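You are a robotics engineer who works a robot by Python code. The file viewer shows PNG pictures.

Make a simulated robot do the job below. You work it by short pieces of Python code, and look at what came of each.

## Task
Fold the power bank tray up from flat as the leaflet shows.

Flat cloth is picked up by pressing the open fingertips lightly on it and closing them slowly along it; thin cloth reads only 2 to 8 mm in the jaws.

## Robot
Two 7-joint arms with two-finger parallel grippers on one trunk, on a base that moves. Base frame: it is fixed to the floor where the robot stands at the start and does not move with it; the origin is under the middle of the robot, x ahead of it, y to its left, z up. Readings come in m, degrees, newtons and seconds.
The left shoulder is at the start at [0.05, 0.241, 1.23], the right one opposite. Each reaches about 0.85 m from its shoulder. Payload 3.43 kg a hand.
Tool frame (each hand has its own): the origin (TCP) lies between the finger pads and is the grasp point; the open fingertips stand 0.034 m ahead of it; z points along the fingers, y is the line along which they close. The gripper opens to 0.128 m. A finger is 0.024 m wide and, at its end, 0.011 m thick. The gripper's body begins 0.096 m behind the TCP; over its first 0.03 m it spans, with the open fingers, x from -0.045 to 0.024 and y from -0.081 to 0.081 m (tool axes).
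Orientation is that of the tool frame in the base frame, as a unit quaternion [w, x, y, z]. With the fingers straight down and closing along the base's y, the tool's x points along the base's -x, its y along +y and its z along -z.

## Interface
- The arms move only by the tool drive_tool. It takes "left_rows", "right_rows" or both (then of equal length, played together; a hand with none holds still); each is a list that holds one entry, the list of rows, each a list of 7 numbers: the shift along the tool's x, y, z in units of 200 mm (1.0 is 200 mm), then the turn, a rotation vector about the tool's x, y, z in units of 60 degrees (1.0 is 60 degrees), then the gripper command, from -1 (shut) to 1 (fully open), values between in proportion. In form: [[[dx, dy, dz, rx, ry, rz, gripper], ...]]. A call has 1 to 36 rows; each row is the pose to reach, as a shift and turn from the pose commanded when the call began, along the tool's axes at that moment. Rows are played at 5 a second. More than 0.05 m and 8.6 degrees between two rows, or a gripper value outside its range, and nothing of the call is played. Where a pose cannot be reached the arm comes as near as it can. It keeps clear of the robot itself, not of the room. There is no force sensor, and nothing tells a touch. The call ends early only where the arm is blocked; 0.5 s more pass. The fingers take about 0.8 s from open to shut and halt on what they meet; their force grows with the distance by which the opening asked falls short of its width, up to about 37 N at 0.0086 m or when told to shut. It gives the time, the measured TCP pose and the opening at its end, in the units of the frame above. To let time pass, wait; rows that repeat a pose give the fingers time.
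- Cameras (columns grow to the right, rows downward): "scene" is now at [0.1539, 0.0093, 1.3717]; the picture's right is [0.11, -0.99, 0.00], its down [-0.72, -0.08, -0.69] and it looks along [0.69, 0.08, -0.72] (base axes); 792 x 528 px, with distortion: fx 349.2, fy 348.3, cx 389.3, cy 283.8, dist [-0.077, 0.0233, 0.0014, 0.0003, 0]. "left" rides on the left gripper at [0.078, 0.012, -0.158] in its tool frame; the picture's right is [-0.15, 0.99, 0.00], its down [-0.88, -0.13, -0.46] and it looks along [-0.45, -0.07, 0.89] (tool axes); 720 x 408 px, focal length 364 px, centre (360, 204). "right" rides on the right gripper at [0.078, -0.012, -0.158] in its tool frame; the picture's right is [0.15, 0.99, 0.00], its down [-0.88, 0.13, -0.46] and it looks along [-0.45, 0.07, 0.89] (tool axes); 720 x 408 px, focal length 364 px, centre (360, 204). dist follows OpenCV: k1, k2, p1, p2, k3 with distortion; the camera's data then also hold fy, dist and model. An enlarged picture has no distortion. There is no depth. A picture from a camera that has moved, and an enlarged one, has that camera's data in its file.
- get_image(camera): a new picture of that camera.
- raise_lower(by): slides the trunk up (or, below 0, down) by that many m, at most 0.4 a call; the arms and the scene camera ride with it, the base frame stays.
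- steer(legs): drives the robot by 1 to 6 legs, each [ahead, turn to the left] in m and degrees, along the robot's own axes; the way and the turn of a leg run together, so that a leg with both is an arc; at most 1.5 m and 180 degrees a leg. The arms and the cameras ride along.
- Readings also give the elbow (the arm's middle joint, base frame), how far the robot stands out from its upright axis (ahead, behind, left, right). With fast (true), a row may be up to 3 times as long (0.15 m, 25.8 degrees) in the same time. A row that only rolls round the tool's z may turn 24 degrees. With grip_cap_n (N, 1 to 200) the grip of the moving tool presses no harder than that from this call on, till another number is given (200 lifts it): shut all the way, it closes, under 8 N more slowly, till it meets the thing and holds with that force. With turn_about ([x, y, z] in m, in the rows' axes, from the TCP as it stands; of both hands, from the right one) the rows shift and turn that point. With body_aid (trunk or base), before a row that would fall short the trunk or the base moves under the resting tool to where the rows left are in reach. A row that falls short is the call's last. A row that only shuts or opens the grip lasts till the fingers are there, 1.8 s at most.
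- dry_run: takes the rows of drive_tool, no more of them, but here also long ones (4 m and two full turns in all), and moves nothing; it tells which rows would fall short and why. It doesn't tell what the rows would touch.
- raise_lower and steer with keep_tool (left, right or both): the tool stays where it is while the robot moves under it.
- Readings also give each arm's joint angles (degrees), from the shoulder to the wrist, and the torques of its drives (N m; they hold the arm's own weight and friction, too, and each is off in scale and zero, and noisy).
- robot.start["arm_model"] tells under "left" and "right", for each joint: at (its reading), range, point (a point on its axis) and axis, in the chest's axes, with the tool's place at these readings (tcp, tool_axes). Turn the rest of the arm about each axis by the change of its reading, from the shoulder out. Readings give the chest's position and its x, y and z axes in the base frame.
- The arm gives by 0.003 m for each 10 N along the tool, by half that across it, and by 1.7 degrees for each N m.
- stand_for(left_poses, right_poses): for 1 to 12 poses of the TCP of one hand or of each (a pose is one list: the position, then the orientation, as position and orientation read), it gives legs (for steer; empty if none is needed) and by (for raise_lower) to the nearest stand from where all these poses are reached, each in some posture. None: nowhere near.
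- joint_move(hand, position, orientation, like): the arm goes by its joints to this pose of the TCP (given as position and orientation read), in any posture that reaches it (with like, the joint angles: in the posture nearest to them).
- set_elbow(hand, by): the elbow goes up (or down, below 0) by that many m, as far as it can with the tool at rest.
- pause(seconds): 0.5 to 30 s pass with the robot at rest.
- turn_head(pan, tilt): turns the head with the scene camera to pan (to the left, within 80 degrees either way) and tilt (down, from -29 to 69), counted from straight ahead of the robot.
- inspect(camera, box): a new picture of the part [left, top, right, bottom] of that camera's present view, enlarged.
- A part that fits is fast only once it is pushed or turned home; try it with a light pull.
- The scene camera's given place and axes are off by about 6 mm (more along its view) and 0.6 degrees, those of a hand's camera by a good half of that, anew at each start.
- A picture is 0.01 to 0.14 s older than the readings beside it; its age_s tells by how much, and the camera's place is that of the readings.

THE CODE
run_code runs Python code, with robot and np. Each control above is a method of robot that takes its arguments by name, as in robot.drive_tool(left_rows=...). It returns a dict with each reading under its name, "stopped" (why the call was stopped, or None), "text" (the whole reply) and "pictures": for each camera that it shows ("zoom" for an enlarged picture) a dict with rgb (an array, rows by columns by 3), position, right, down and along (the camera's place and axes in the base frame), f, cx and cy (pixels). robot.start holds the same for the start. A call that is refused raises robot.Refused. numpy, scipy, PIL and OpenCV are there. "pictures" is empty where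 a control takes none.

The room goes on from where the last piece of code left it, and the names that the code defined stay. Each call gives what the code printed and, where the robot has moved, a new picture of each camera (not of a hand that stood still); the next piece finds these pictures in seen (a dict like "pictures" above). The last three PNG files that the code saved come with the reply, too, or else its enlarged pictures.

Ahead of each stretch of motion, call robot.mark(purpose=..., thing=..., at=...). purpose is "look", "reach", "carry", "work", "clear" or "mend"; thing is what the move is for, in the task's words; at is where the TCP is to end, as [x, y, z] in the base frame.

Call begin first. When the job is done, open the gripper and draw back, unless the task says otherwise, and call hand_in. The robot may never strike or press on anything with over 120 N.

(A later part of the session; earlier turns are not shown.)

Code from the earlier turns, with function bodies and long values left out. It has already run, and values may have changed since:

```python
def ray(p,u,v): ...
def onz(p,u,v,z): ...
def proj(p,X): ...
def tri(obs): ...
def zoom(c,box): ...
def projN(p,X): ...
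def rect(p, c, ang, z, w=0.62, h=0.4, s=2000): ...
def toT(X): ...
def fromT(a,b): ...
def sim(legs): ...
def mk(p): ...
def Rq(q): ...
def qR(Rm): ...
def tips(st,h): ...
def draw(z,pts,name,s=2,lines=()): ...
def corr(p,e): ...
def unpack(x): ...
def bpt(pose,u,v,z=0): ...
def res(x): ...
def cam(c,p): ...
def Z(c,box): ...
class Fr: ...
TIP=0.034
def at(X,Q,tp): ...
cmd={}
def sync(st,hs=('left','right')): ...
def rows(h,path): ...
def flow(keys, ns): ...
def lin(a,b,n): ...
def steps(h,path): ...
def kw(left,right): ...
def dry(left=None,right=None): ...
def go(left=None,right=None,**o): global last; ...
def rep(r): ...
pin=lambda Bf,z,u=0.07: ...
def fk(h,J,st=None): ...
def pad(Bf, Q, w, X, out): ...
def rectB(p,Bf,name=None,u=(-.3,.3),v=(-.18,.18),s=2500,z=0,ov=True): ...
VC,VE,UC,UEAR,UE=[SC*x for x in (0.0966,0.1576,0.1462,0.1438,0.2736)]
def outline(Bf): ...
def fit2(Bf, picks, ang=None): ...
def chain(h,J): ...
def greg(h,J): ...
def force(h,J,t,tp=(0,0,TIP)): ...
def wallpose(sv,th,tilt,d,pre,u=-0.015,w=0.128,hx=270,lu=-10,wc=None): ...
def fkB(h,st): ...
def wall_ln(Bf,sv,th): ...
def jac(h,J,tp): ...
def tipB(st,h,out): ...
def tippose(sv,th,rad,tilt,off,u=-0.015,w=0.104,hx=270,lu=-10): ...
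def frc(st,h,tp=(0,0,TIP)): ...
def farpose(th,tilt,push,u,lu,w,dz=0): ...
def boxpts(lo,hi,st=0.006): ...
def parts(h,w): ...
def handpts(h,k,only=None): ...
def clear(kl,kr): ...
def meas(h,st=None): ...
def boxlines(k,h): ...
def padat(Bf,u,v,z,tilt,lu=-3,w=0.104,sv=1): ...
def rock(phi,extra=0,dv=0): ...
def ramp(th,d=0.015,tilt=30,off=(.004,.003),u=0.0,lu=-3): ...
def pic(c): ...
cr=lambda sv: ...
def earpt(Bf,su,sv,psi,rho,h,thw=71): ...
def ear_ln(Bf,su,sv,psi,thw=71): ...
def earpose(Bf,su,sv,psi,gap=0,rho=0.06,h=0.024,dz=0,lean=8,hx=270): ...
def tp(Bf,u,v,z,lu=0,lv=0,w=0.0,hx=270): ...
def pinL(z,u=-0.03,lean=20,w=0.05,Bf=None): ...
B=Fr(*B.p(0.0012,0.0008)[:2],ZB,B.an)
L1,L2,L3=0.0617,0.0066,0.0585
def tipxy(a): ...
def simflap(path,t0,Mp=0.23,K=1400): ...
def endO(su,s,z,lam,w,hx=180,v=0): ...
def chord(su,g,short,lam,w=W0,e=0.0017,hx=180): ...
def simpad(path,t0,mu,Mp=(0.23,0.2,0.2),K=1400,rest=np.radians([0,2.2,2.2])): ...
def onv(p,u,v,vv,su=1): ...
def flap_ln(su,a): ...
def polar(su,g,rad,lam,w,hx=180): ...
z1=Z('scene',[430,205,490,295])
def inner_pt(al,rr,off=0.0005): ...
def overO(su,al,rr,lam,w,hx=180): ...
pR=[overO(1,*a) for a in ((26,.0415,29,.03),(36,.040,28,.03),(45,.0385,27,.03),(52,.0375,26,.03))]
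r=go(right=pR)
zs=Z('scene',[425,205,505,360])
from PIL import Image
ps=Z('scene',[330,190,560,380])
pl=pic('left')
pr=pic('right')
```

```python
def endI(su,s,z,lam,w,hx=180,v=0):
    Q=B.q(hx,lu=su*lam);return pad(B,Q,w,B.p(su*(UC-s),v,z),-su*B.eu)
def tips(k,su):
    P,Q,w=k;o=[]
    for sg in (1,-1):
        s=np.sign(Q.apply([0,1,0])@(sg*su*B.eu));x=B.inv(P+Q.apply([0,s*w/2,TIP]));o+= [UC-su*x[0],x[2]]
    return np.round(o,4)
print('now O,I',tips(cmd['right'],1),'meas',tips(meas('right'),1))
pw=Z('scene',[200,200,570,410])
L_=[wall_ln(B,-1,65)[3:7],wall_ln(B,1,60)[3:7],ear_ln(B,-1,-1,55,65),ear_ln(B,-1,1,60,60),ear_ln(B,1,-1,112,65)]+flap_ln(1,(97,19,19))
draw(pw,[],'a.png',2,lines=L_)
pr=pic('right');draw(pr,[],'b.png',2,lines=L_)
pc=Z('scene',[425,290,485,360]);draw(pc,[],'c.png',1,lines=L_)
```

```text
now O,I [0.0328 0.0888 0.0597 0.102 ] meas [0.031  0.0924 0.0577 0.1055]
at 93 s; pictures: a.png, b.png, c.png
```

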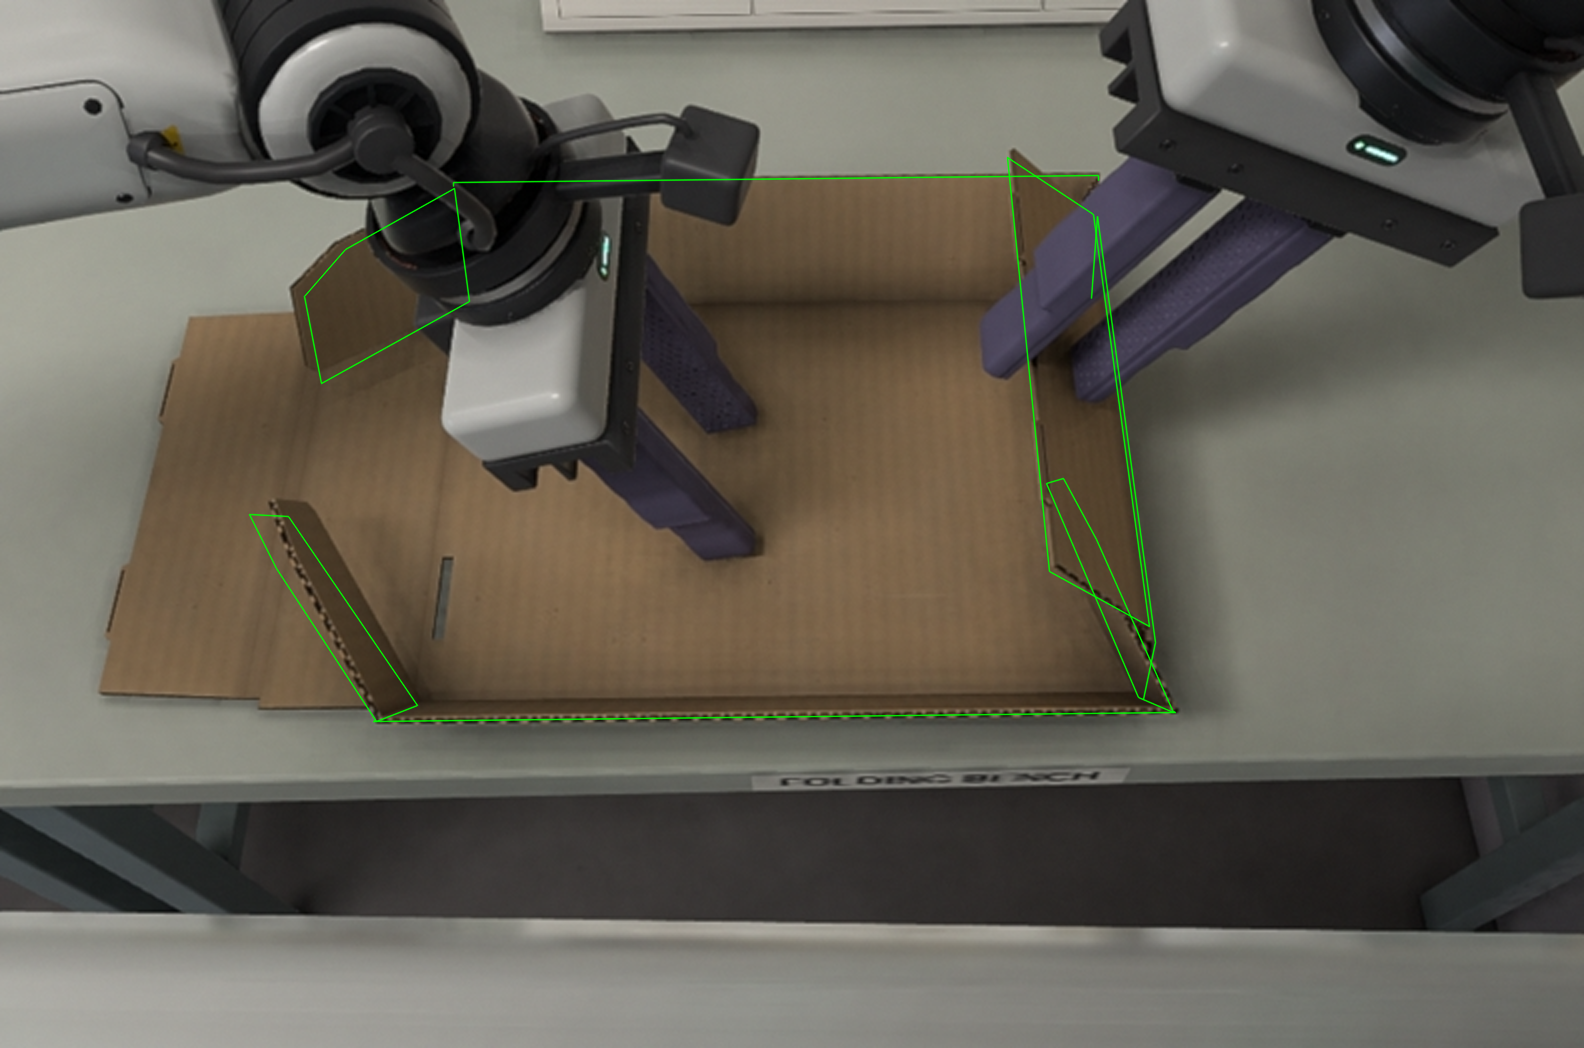

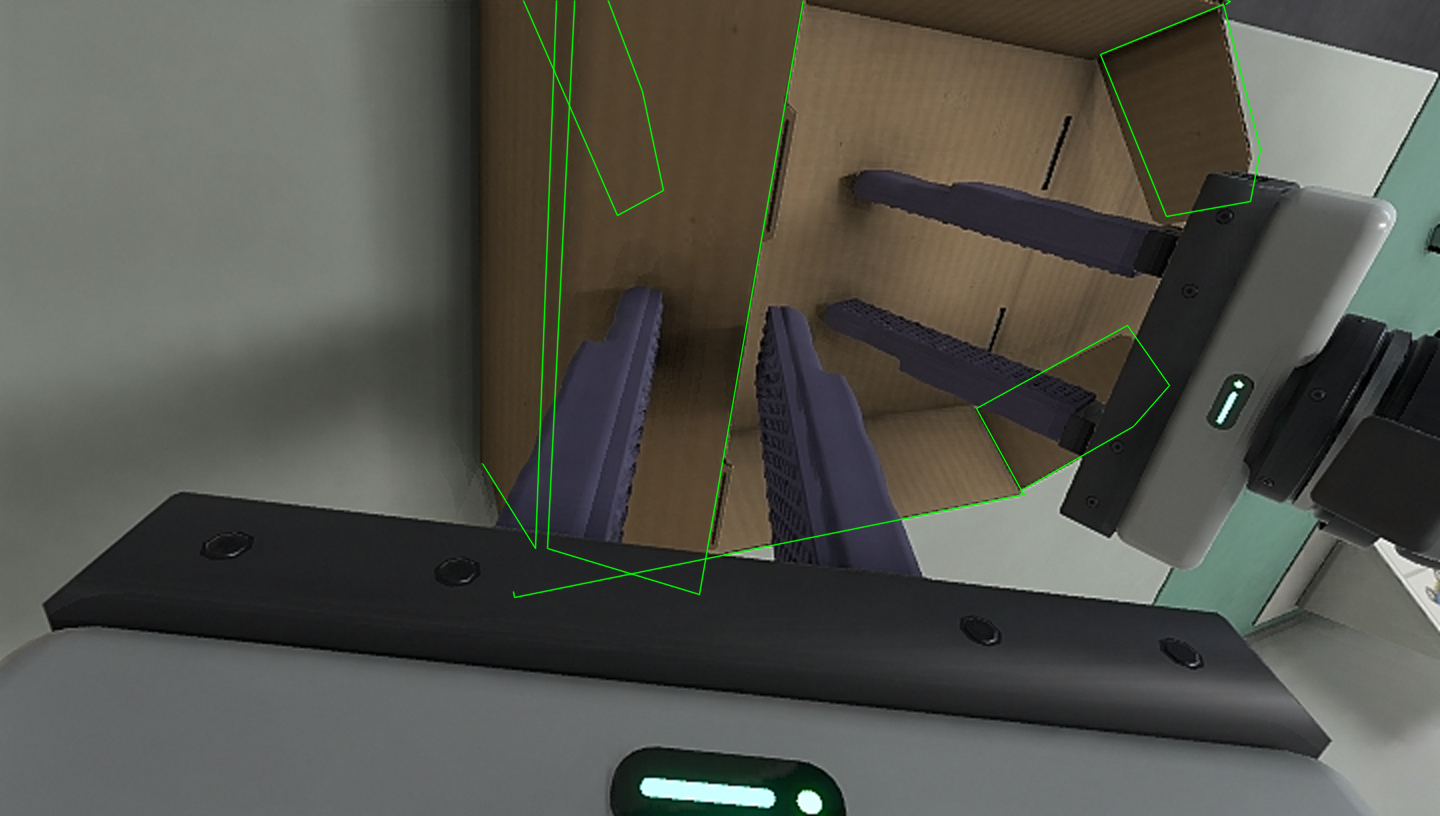

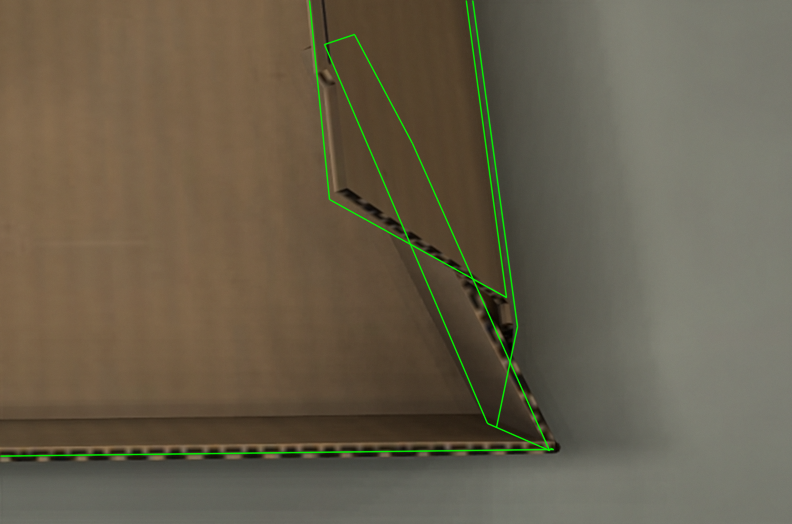

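```python
k1=endO(1,0.0338,0.0785,24,0.010);k2=endO(1,0.034,0.0725,14,0.003);k3=endI(1,0.037,0.0718,6,0.003)
pth=flow([cmd['right'],k1,k2,k3],[4,3,3])
print([tuple(tips(k,1)) for k in pth]);print(clear(cmd['left'],k3))
dry(right=pth)
robot.mark(purpose='work',thing='right inner wall: fold it over the ears',at=k3[0].tolist())
r=go(right=pth)
print(tips(meas('right'),1));frc(r,'right')
L_=[wall_ln(B,-1,65)[3:7],wall_ln(B,1,60)[3:7]]+flap_ln(1,(89,38,39))
draw(Z('scene',[380,200,560,370]),[],'a.png',2,lines=L_)
draw(pic('right'),[],'b.png',2,lines=L_)
```

```text
[(np.float64(0.0328), np.float64(0.0871), np.float64(0.0567), np.float64(0.0986)), (np.float64(0.033), np.float64(0.0843), np.float64(0.0519), np.float64(0.0932)), (np.float64(0.0333), np.float64(0.0812), np.float64(0.0468), np.float64(0.0874)), (np.float64(0.0338), np.float64(0.0785), np.float64(0.0429), np.float64(0.0826)), (np.float64(0.0342), np.float64(0.0763), np.float64(0.0408), np.float64(0.0789)), (np.float64(0.0342), np.float64(0.0741), np.float64(0.0386), np.float64(0.0755)), (np.float64(0.034), np.float64(0.0725), np.float64(0.0369), np.float64(0.0732)), (np.float64(0.0339), np.float64(0.072), np.float64(0.0368), np.float64(0.0726)), (np.float64(0.0339), np.float64(0.0717), np.float64(0.0369), np.float64(0.0721)), (np.float64(0.034), np.float64(0.0715), np.float64(0.037), np.float64(0.0718))]
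(0.0279, 'cam', 'body')
right 10 (np.float64(0.0048), np.float64(3.7))
every row is in reach
t 94.9 stopped None
left uvz [-0.0312  0.0007  0.0358] err mm [ 0.6  1.5 10.8] rot [ 0.2  -0.43 -0.26] gap 0.05 J [63.7, 34.1, -88.0, 98.5, -104.7, 62.1, -25.7] tq [5.93, 0.6, -0.66, -0.46, -0.56, 0.3, -0.07]
right uvz [ 0.1125 -0.0006  0.1175] err mm [-1.1 -0.6 12. ] rot [ 0.38 -1.06  0.43] gap 0.0207 J [102.0, 26.3, -119.6, 103.0, 97.4, -59.6, 70.0] tq [5.83, -1.13, -0.02, -0.88, -0.32, 0.91, -0.04]
[0.0256 0.0827 0.0463 0.0845]
right force uvz [ -3.9   4.  -29.2] res [-0.25  0.44  0.09 -0.58  0.29  0.04 -0.01]
at 96 s; pictures: scene, right, a.png, b.png
```

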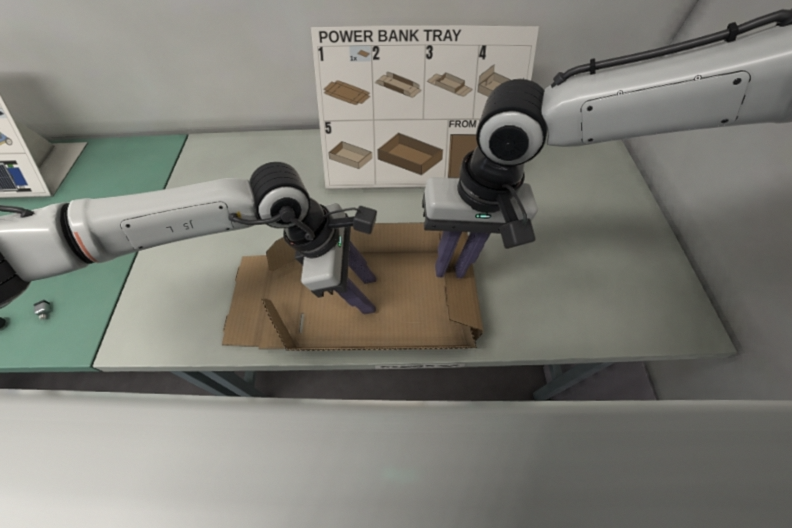

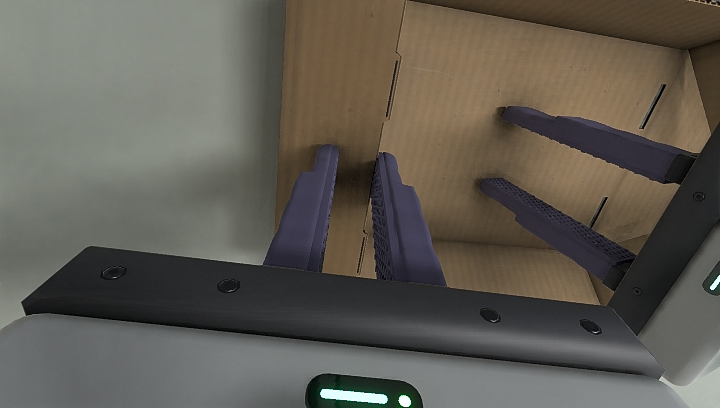

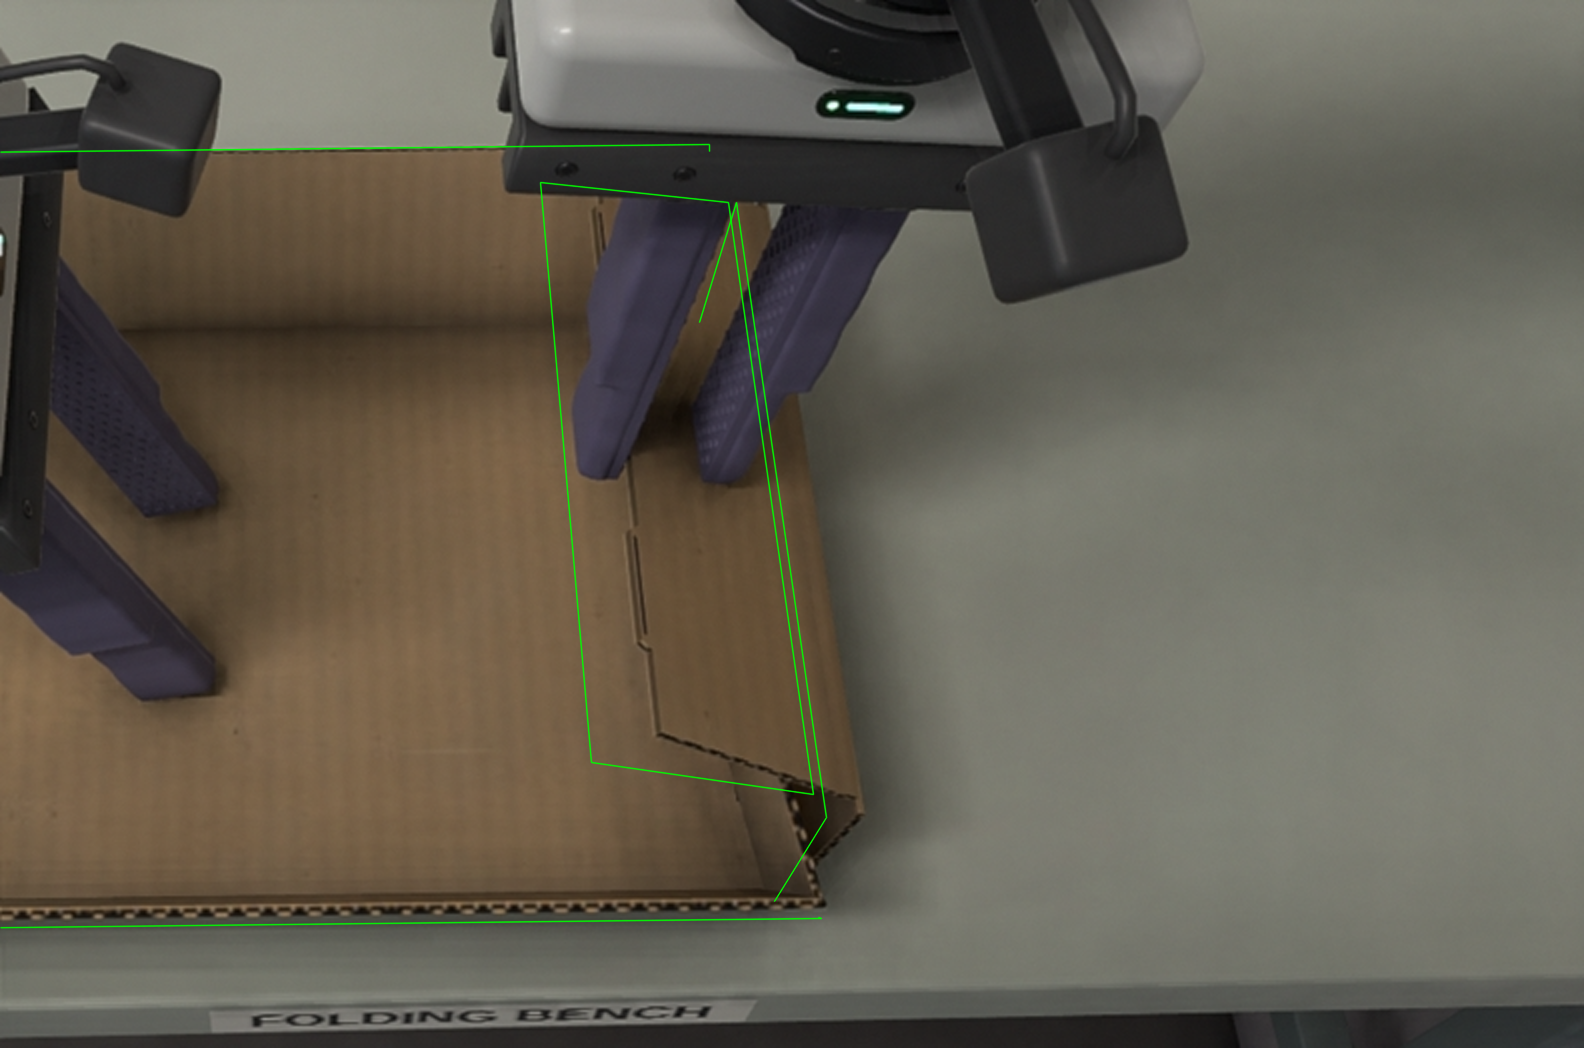

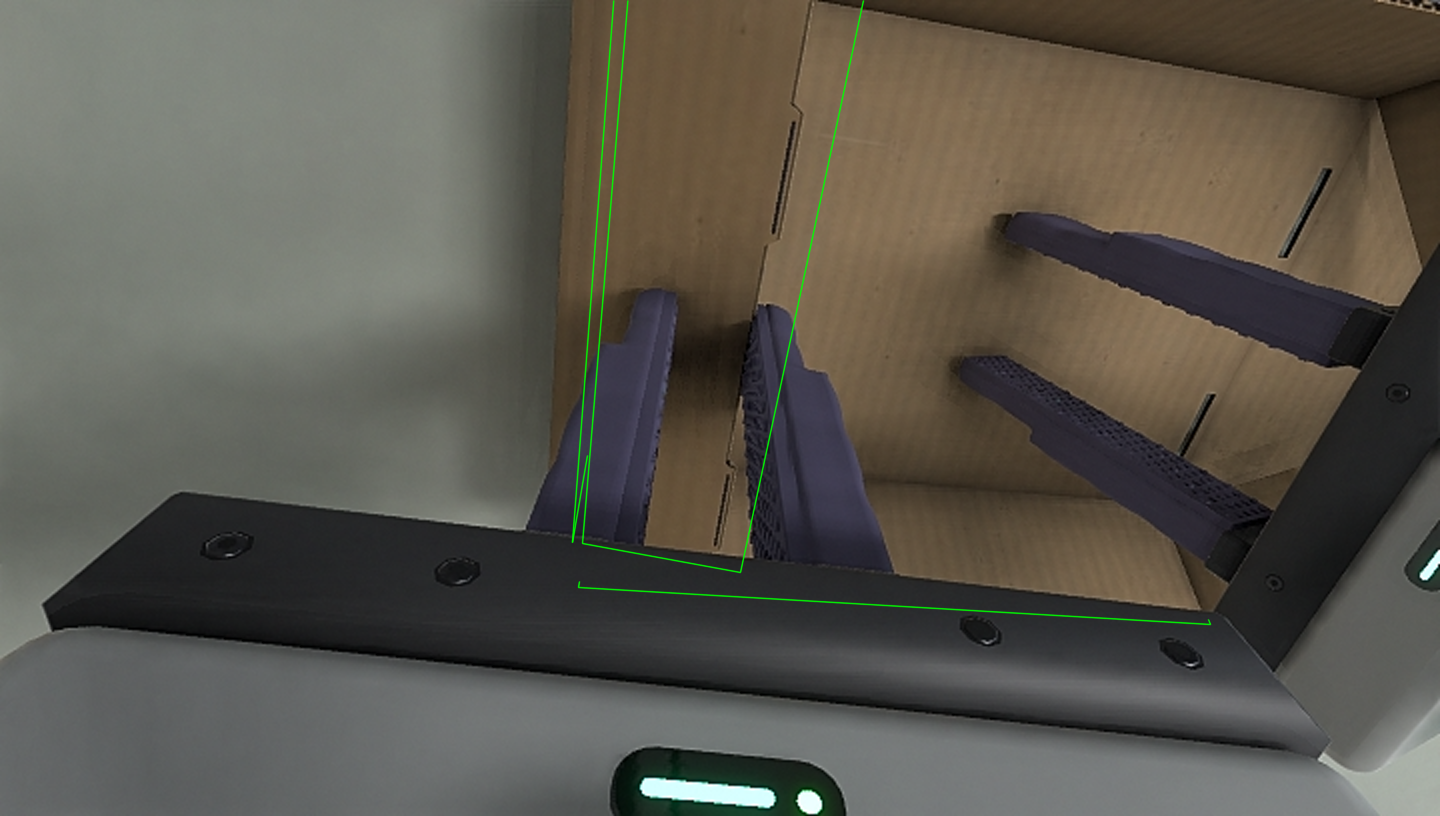

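```python
from scipy.optimize import least_squares
zs=Z('scene',[380,200,560,370]);pr=pic('right')
def fl(a): 
    f=flap_ln(1,a);return f
def res(a):
    f=fl((a[0],a[1]/2,a[1]/2));o=[]
    o+=list(proj(zs,f[0][1])-np.array([861,812])/2)
    o+=list(proj(zs,f[1][2])-np.array([657,736])/2)
    # free edge in right cam: line through (812,0),(765,260)
    p=proj(pr,(f[1][2]+f[1][3])/2)*2;o.append((p[0]-(812-47*p[1]/260))/2)
    return o
s=least_squares(res,[80,70]);print(s.x,np.round(s.fun,1))
a=(s.x[0],s.x[1]/2,s.x[1]/2)
for f in fl(a): print([tuple(np.round([UC-B.inv(x)[0],B.inv(x)[2]],4).tolist()) for x in f])
L_=[wall_ln(B,-1,68)[3:7],wall_ln(B,1,61)[3:7],ear_ln(B,1,-1,104,68),ear_ln(B,-1,-1,60,68),ear_ln(B,-1,1,54,61)]+fl(a)
draw(Z('scene',[425,290,495,360]),[],'a.png',1.5,lines=L_)
draw(Z('scene',[215,210,385,360]),[],'b.png',1.5,lines=L_)
draw(pr,[],'c.png',2,lines=L_)
```

```text
[81.18945559 70.77176999] [-1.2  2.6  0.6  1.4 -0.3]
[(0.0, -0.0015), (-0.0095, 0.0595), (-0.0095, 0.0595), (0.0, -0.0015)]
[(-0.0065, 0.0654), (-0.0065, 0.0654), (0.0451, 0.0929), (0.0451, 0.0929), (-0.0065, 0.0654)]
at 99 s; pictures: a.png, b.png, c.png
```

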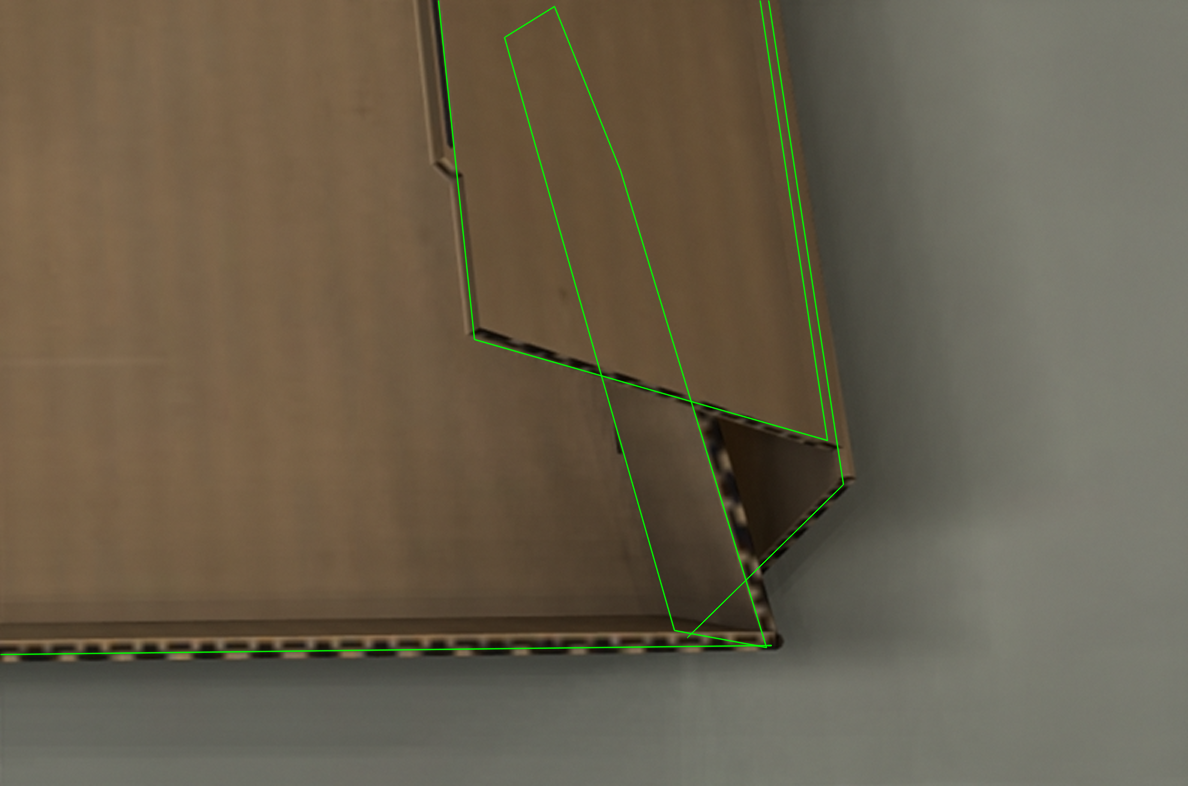

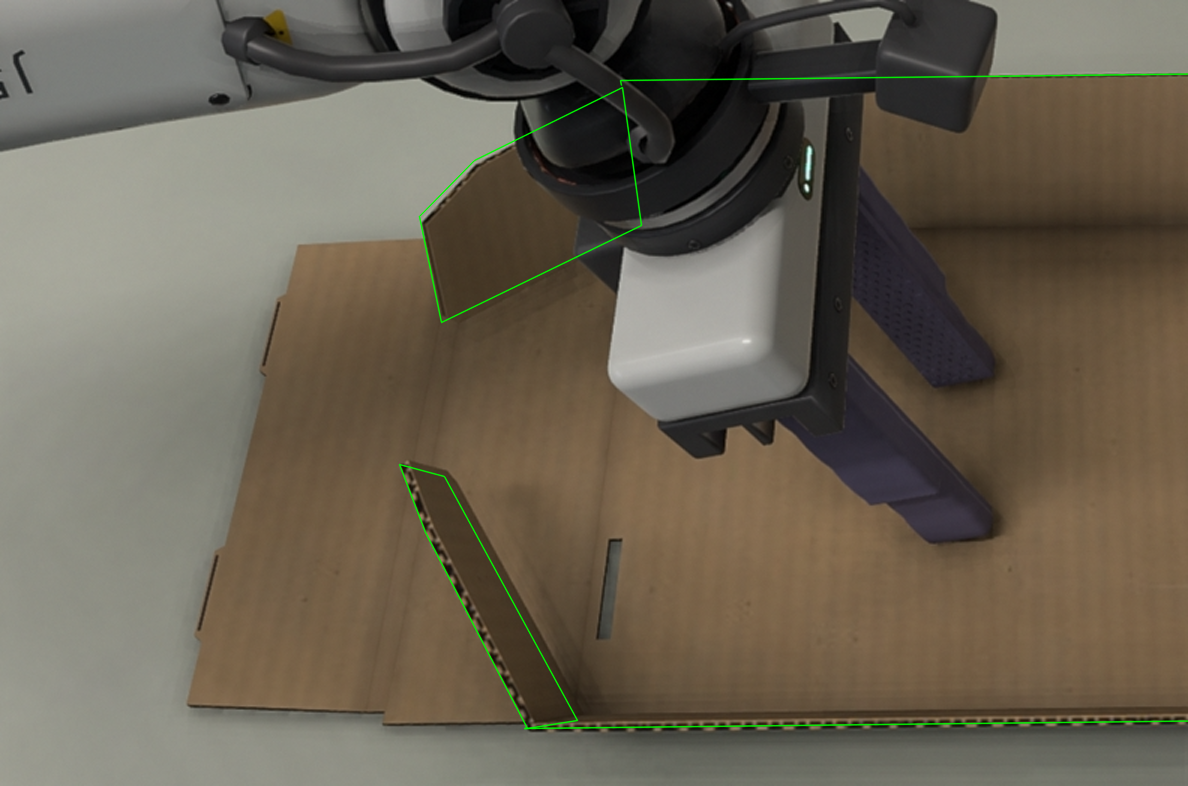

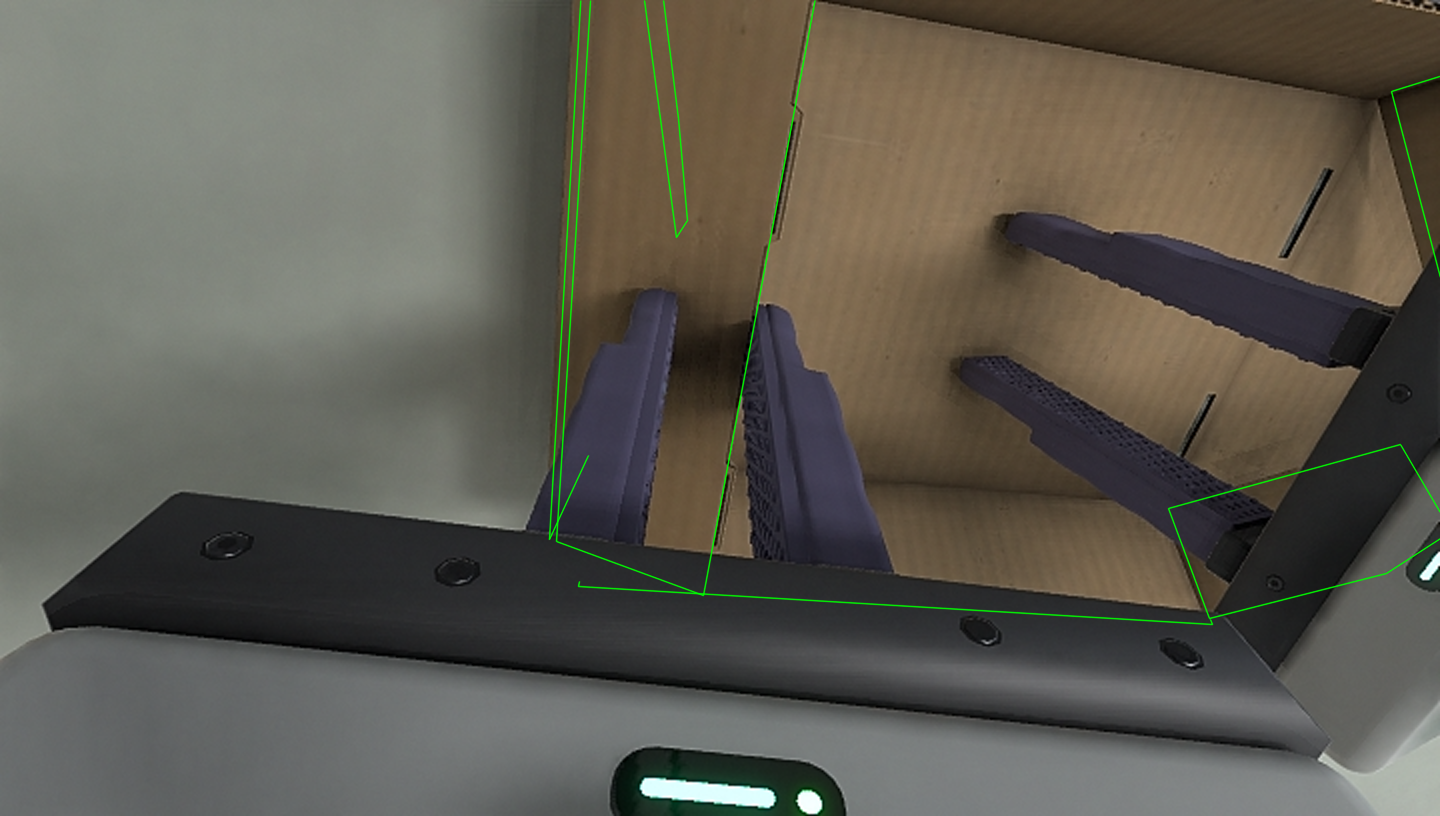

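```python
kr0=(cmd['right'][0]+np.array([0,0,0.003]),cmd['right'][1],0.028)
kr1=endO(1,0.029,0.0775,16,0.028)
pR=[kr0]+lin(kr0,kr1,3)
kl=[cmd['left'],tp(B,-0.036,0,0.012,lu=-19,w=0.055),tp(B,-0.065,0.001,0.06,lu=-12,w=0.09),tp(B,-0.125,0.003,0.094,lu=-4,w=0.122),tp(B,-0.172,0.004,0.093,lu=0,w=0.128),tp(B,-0.180,0.004,0.082,lu=0,w=0.128)]
pL=flow(kl,[3,3,3,3,3]);pR=pR+[kr1]*(len(pL)-len(pR))
dry(pL,pR)
robot.mark(purpose='mend',thing='long walls: reach the left ears to hold both walls upright',at=kl[-1][0].tolist())
r=go(pL,pR);print(tips(meas('right'),1));frc(r,'right')
L_=[wall_ln(B,-1,68)[3:7],wall_ln(B,1,61)[3:7],ear_ln(B,-1,-1,60,68),ear_ln(B,-1,1,54,61)]+fl((83,35,35))
draw(Z('scene',[200,200,570,410]),[],'a.png',2,lines=L_)
draw(pic('left'),[],'b.png',2,lines=L_)
```

```text
left 15 (np.float64(0.0235), np.float64(2.8))
right 15 (np.float64(0.003), np.float64(3.3))
every row is in reach
t 105.1 stopped None
left uvz [-0.181   0.0052  0.1147] err mm [-1.   1.2 -1.3] rot [ 0.35  0.11 -0.11] gap 0.1274 J [76.7, 47.7, -88.1, 108.8, -101.2, 85.4, -27.2] tq [15.83, 1.76, 9.5, 1.12, -0.13, -0.17, -0.06]
right uvz [0.1138 0.0014 0.1185] err mm [1.4 1.4 4.5] rot [-0.04 -0.26  0.15] gap 0.0284 J [98.7, 34.9, -116.9, 105.4, 99.1, -52.7, 63.0] tq [11.99, -0.97, 4.68, 0.17, 0.22, 0.17, -0.04]
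[0.0273 0.0819 0.0546 0.0896]
right force uvz [-1.4  0.6 -8.7] res [-0.09 -0.04  0.04 -0.37  0.17 -0.03 -0.03]
at 105 s; pictures: scene, right, left, a.png, b.png
```

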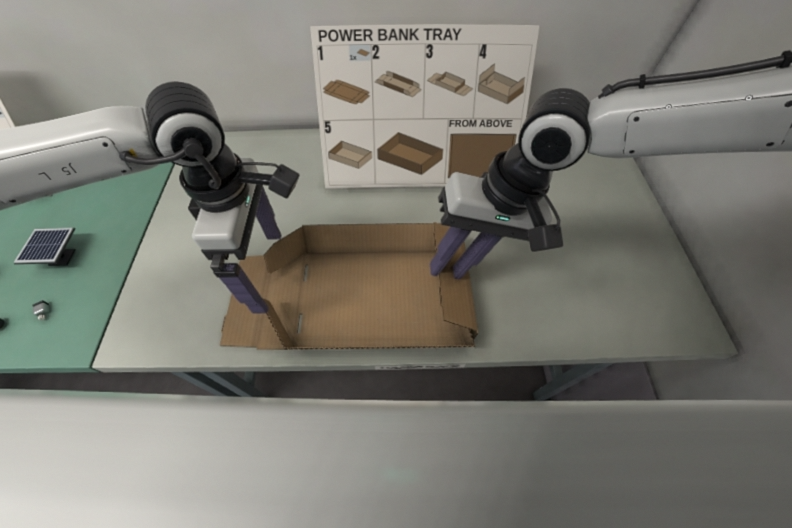

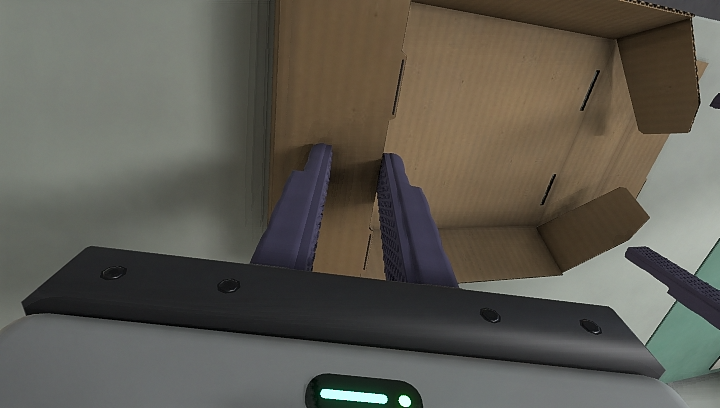

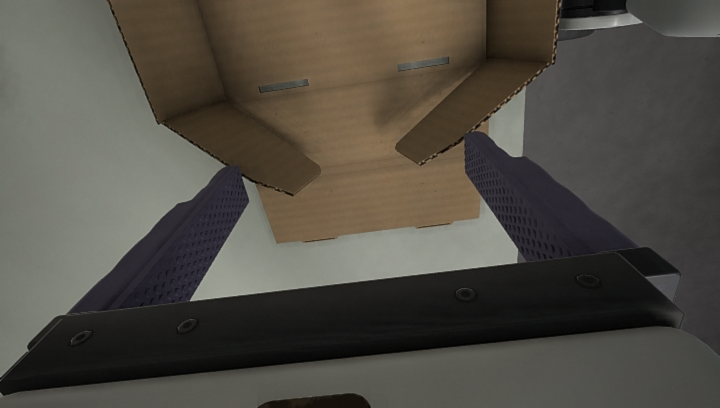

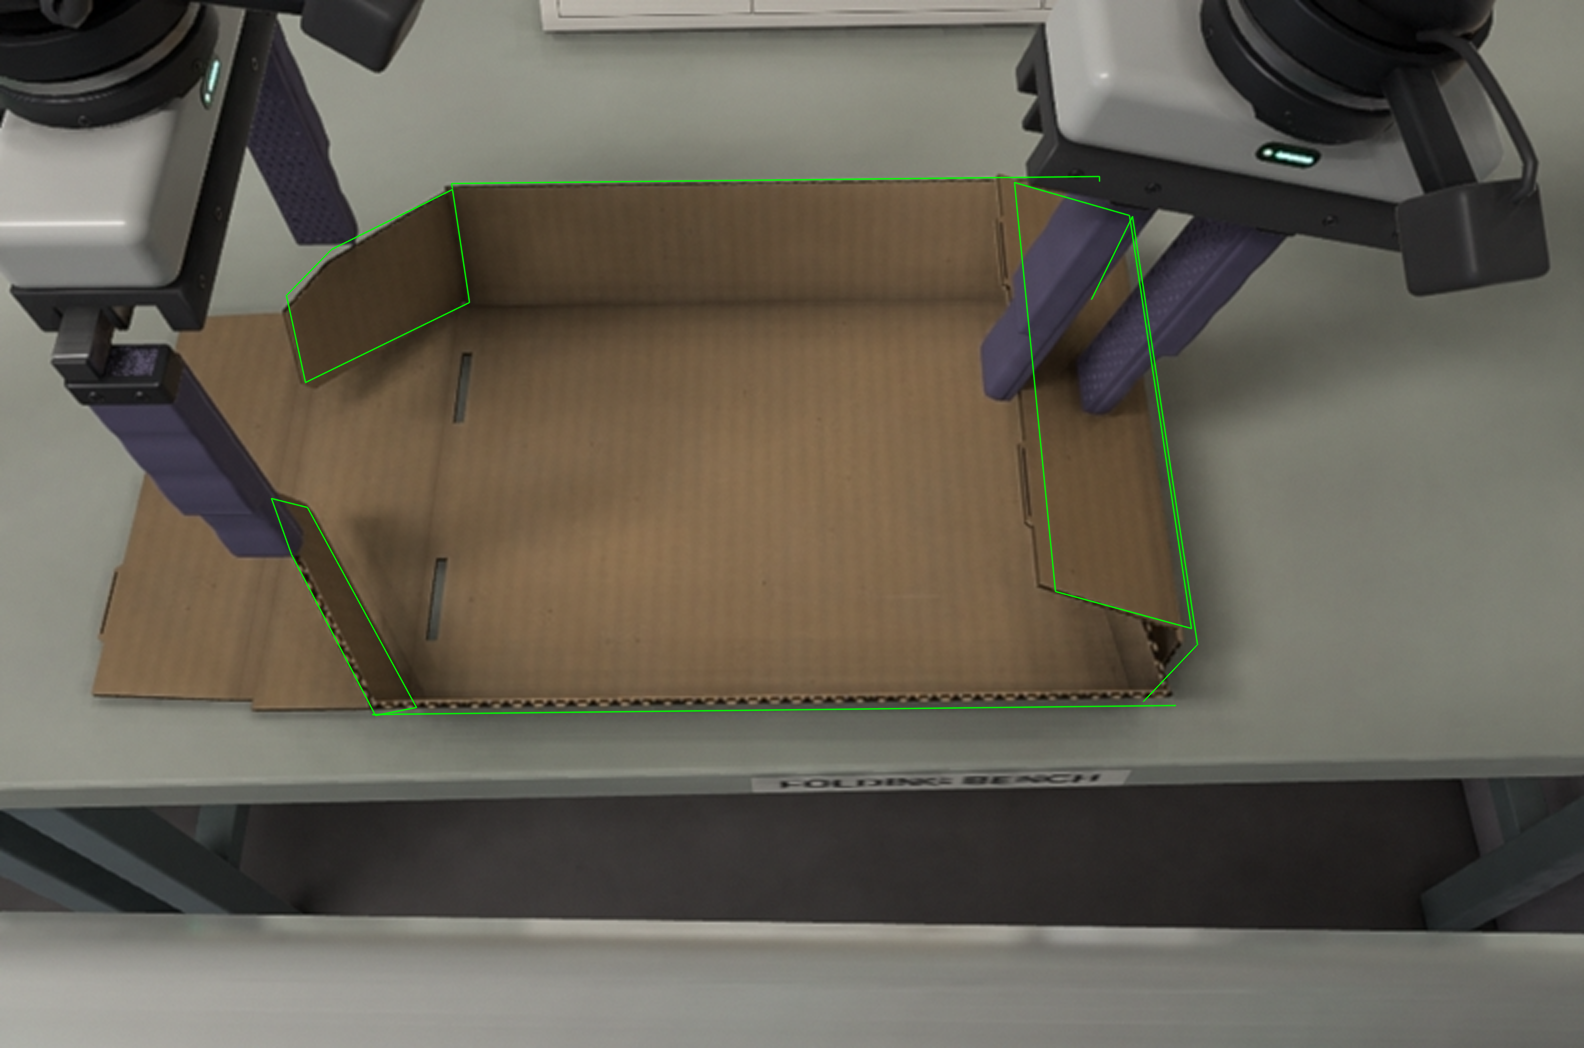

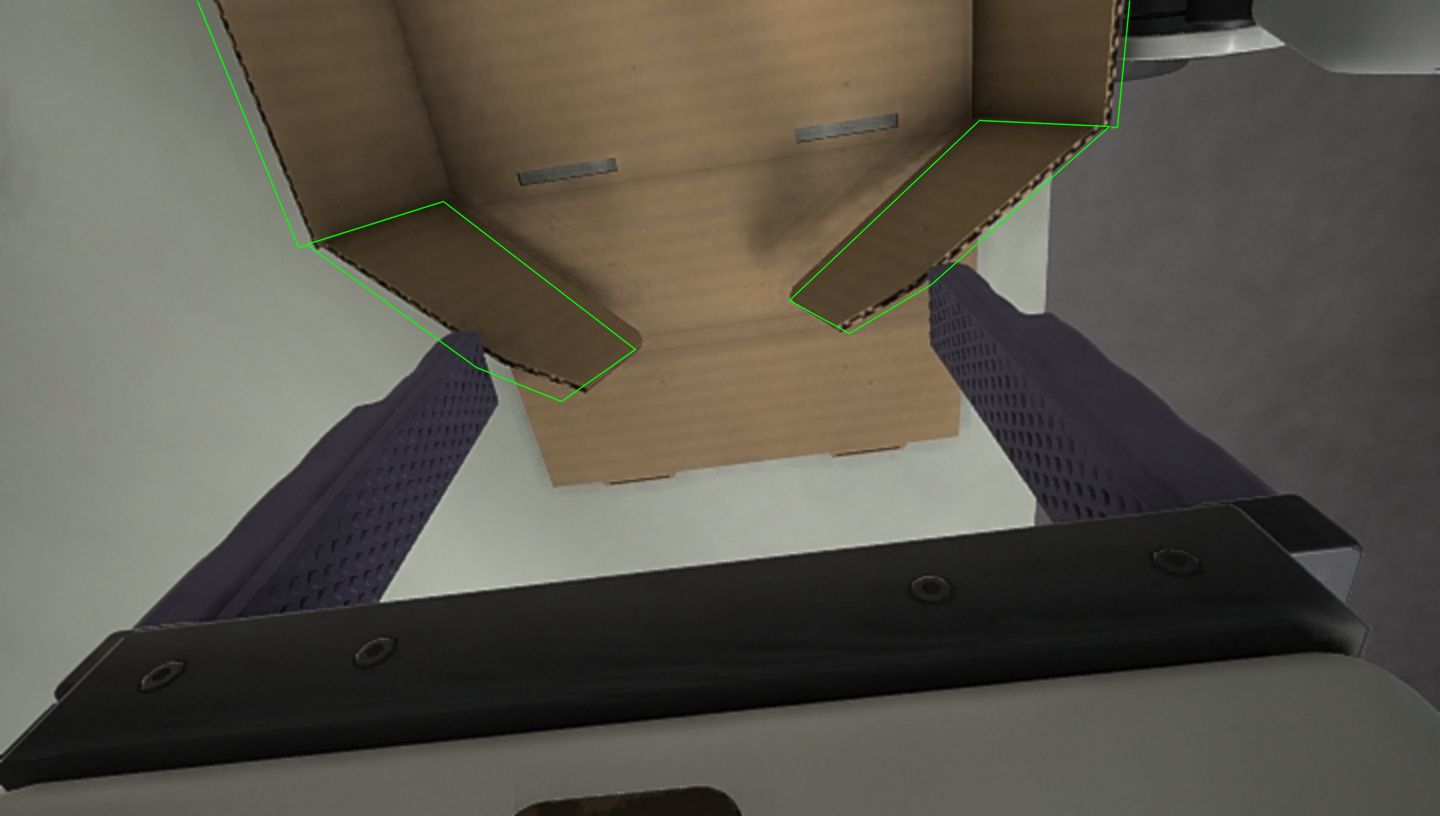

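```python
def lead(p,n=1): return [(k[0],k[1],p[min(i+n,len(p)-1)][2]) for i,k in enumerate(p)]
U=-0.1765
kl=[cmd['left'],tp(B,U,0.003,0.070,w=0.124),tp(B,U,0.0005,0.0638,w=0.1075),tp(B,U,0.0005,0.0580,w=0.091),tp(B,U,0.0005,0.0530,w=0.078)]
pL=lead(flow(kl,[3,3,3,3]));pL+= [pL[-1]]*2
kr2=endO(1,0.0365,0.0735,24,0.028)
pR=[cmd['right']]*8+flow([cmd['right'],kr2],[6])
dry(pL,pR)
robot.mark(purpose='work',thing='long walls: hold both upright by the left ears, right inner wall over the ears',at=kl[-1][0].tolist())
r=go(pL,pR);print(tips(meas('right'),1));frc(r,'right');frc(r,'left')
L_=[wall_ln(B,-1,87)[3:7],wall_ln(B,1,87)[3:7],ear_ln(B,-1,-1,60,87),ear_ln(B,-1,1,54,87)]+fl((90,38,38))
draw(Z('scene',[200,200,570,410]),[],'a.png',2,lines=L_)
draw(pic('left'),[],'b.png',2,lines=L_)
draw(Z('scene',[425,290,495,360]),[],'c.png',1,lines=L_)
```

```text
left 14 (np.float64(0.0049), np.float64(0.0))
right 14 (np.float64(0.0009), np.float64(1.7))
every row is in reach
t 108.5 stopped None
left uvz [-0.1788  0.0038  0.0914] err mm [-2.3  3.3  4.4] rot [0.2  0.71 0.05] gap 0.0769 J [74.5, 46.6, -89.4, 107.9, -104.0, 83.8, -26.4] tq [10.39, -1.34, 5.77, 2.61, 0.57, -1.42, -0.09]
right uvz [0.112  0.0005 0.112 ] err mm [1.9 0.5 1.7] rot [ 0.25 -0.17  0.1 ] gap 0.0284 J [95.6, 40.0, -115.9, 105.9, 101.9, -46.6, 56.0] tq [11.93, -2.56, 6.44, 1.24, 0.73, 0.82, 0.05]
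[0.0343 0.0752 0.0602 0.0866]
right force uvz [-5.2  0.  -6.9] res [-0.18 -0.33  0.24 -0.54  0.19 -0.14  0.06]
left force uvz [  6.2  -0.2 -16.4] res [-0.41 -0.44  0.22  0.6  -0.31  0.18 -0.09]
at 109 s; pictures: scene, right, left, a.png, b.png, c.png
```

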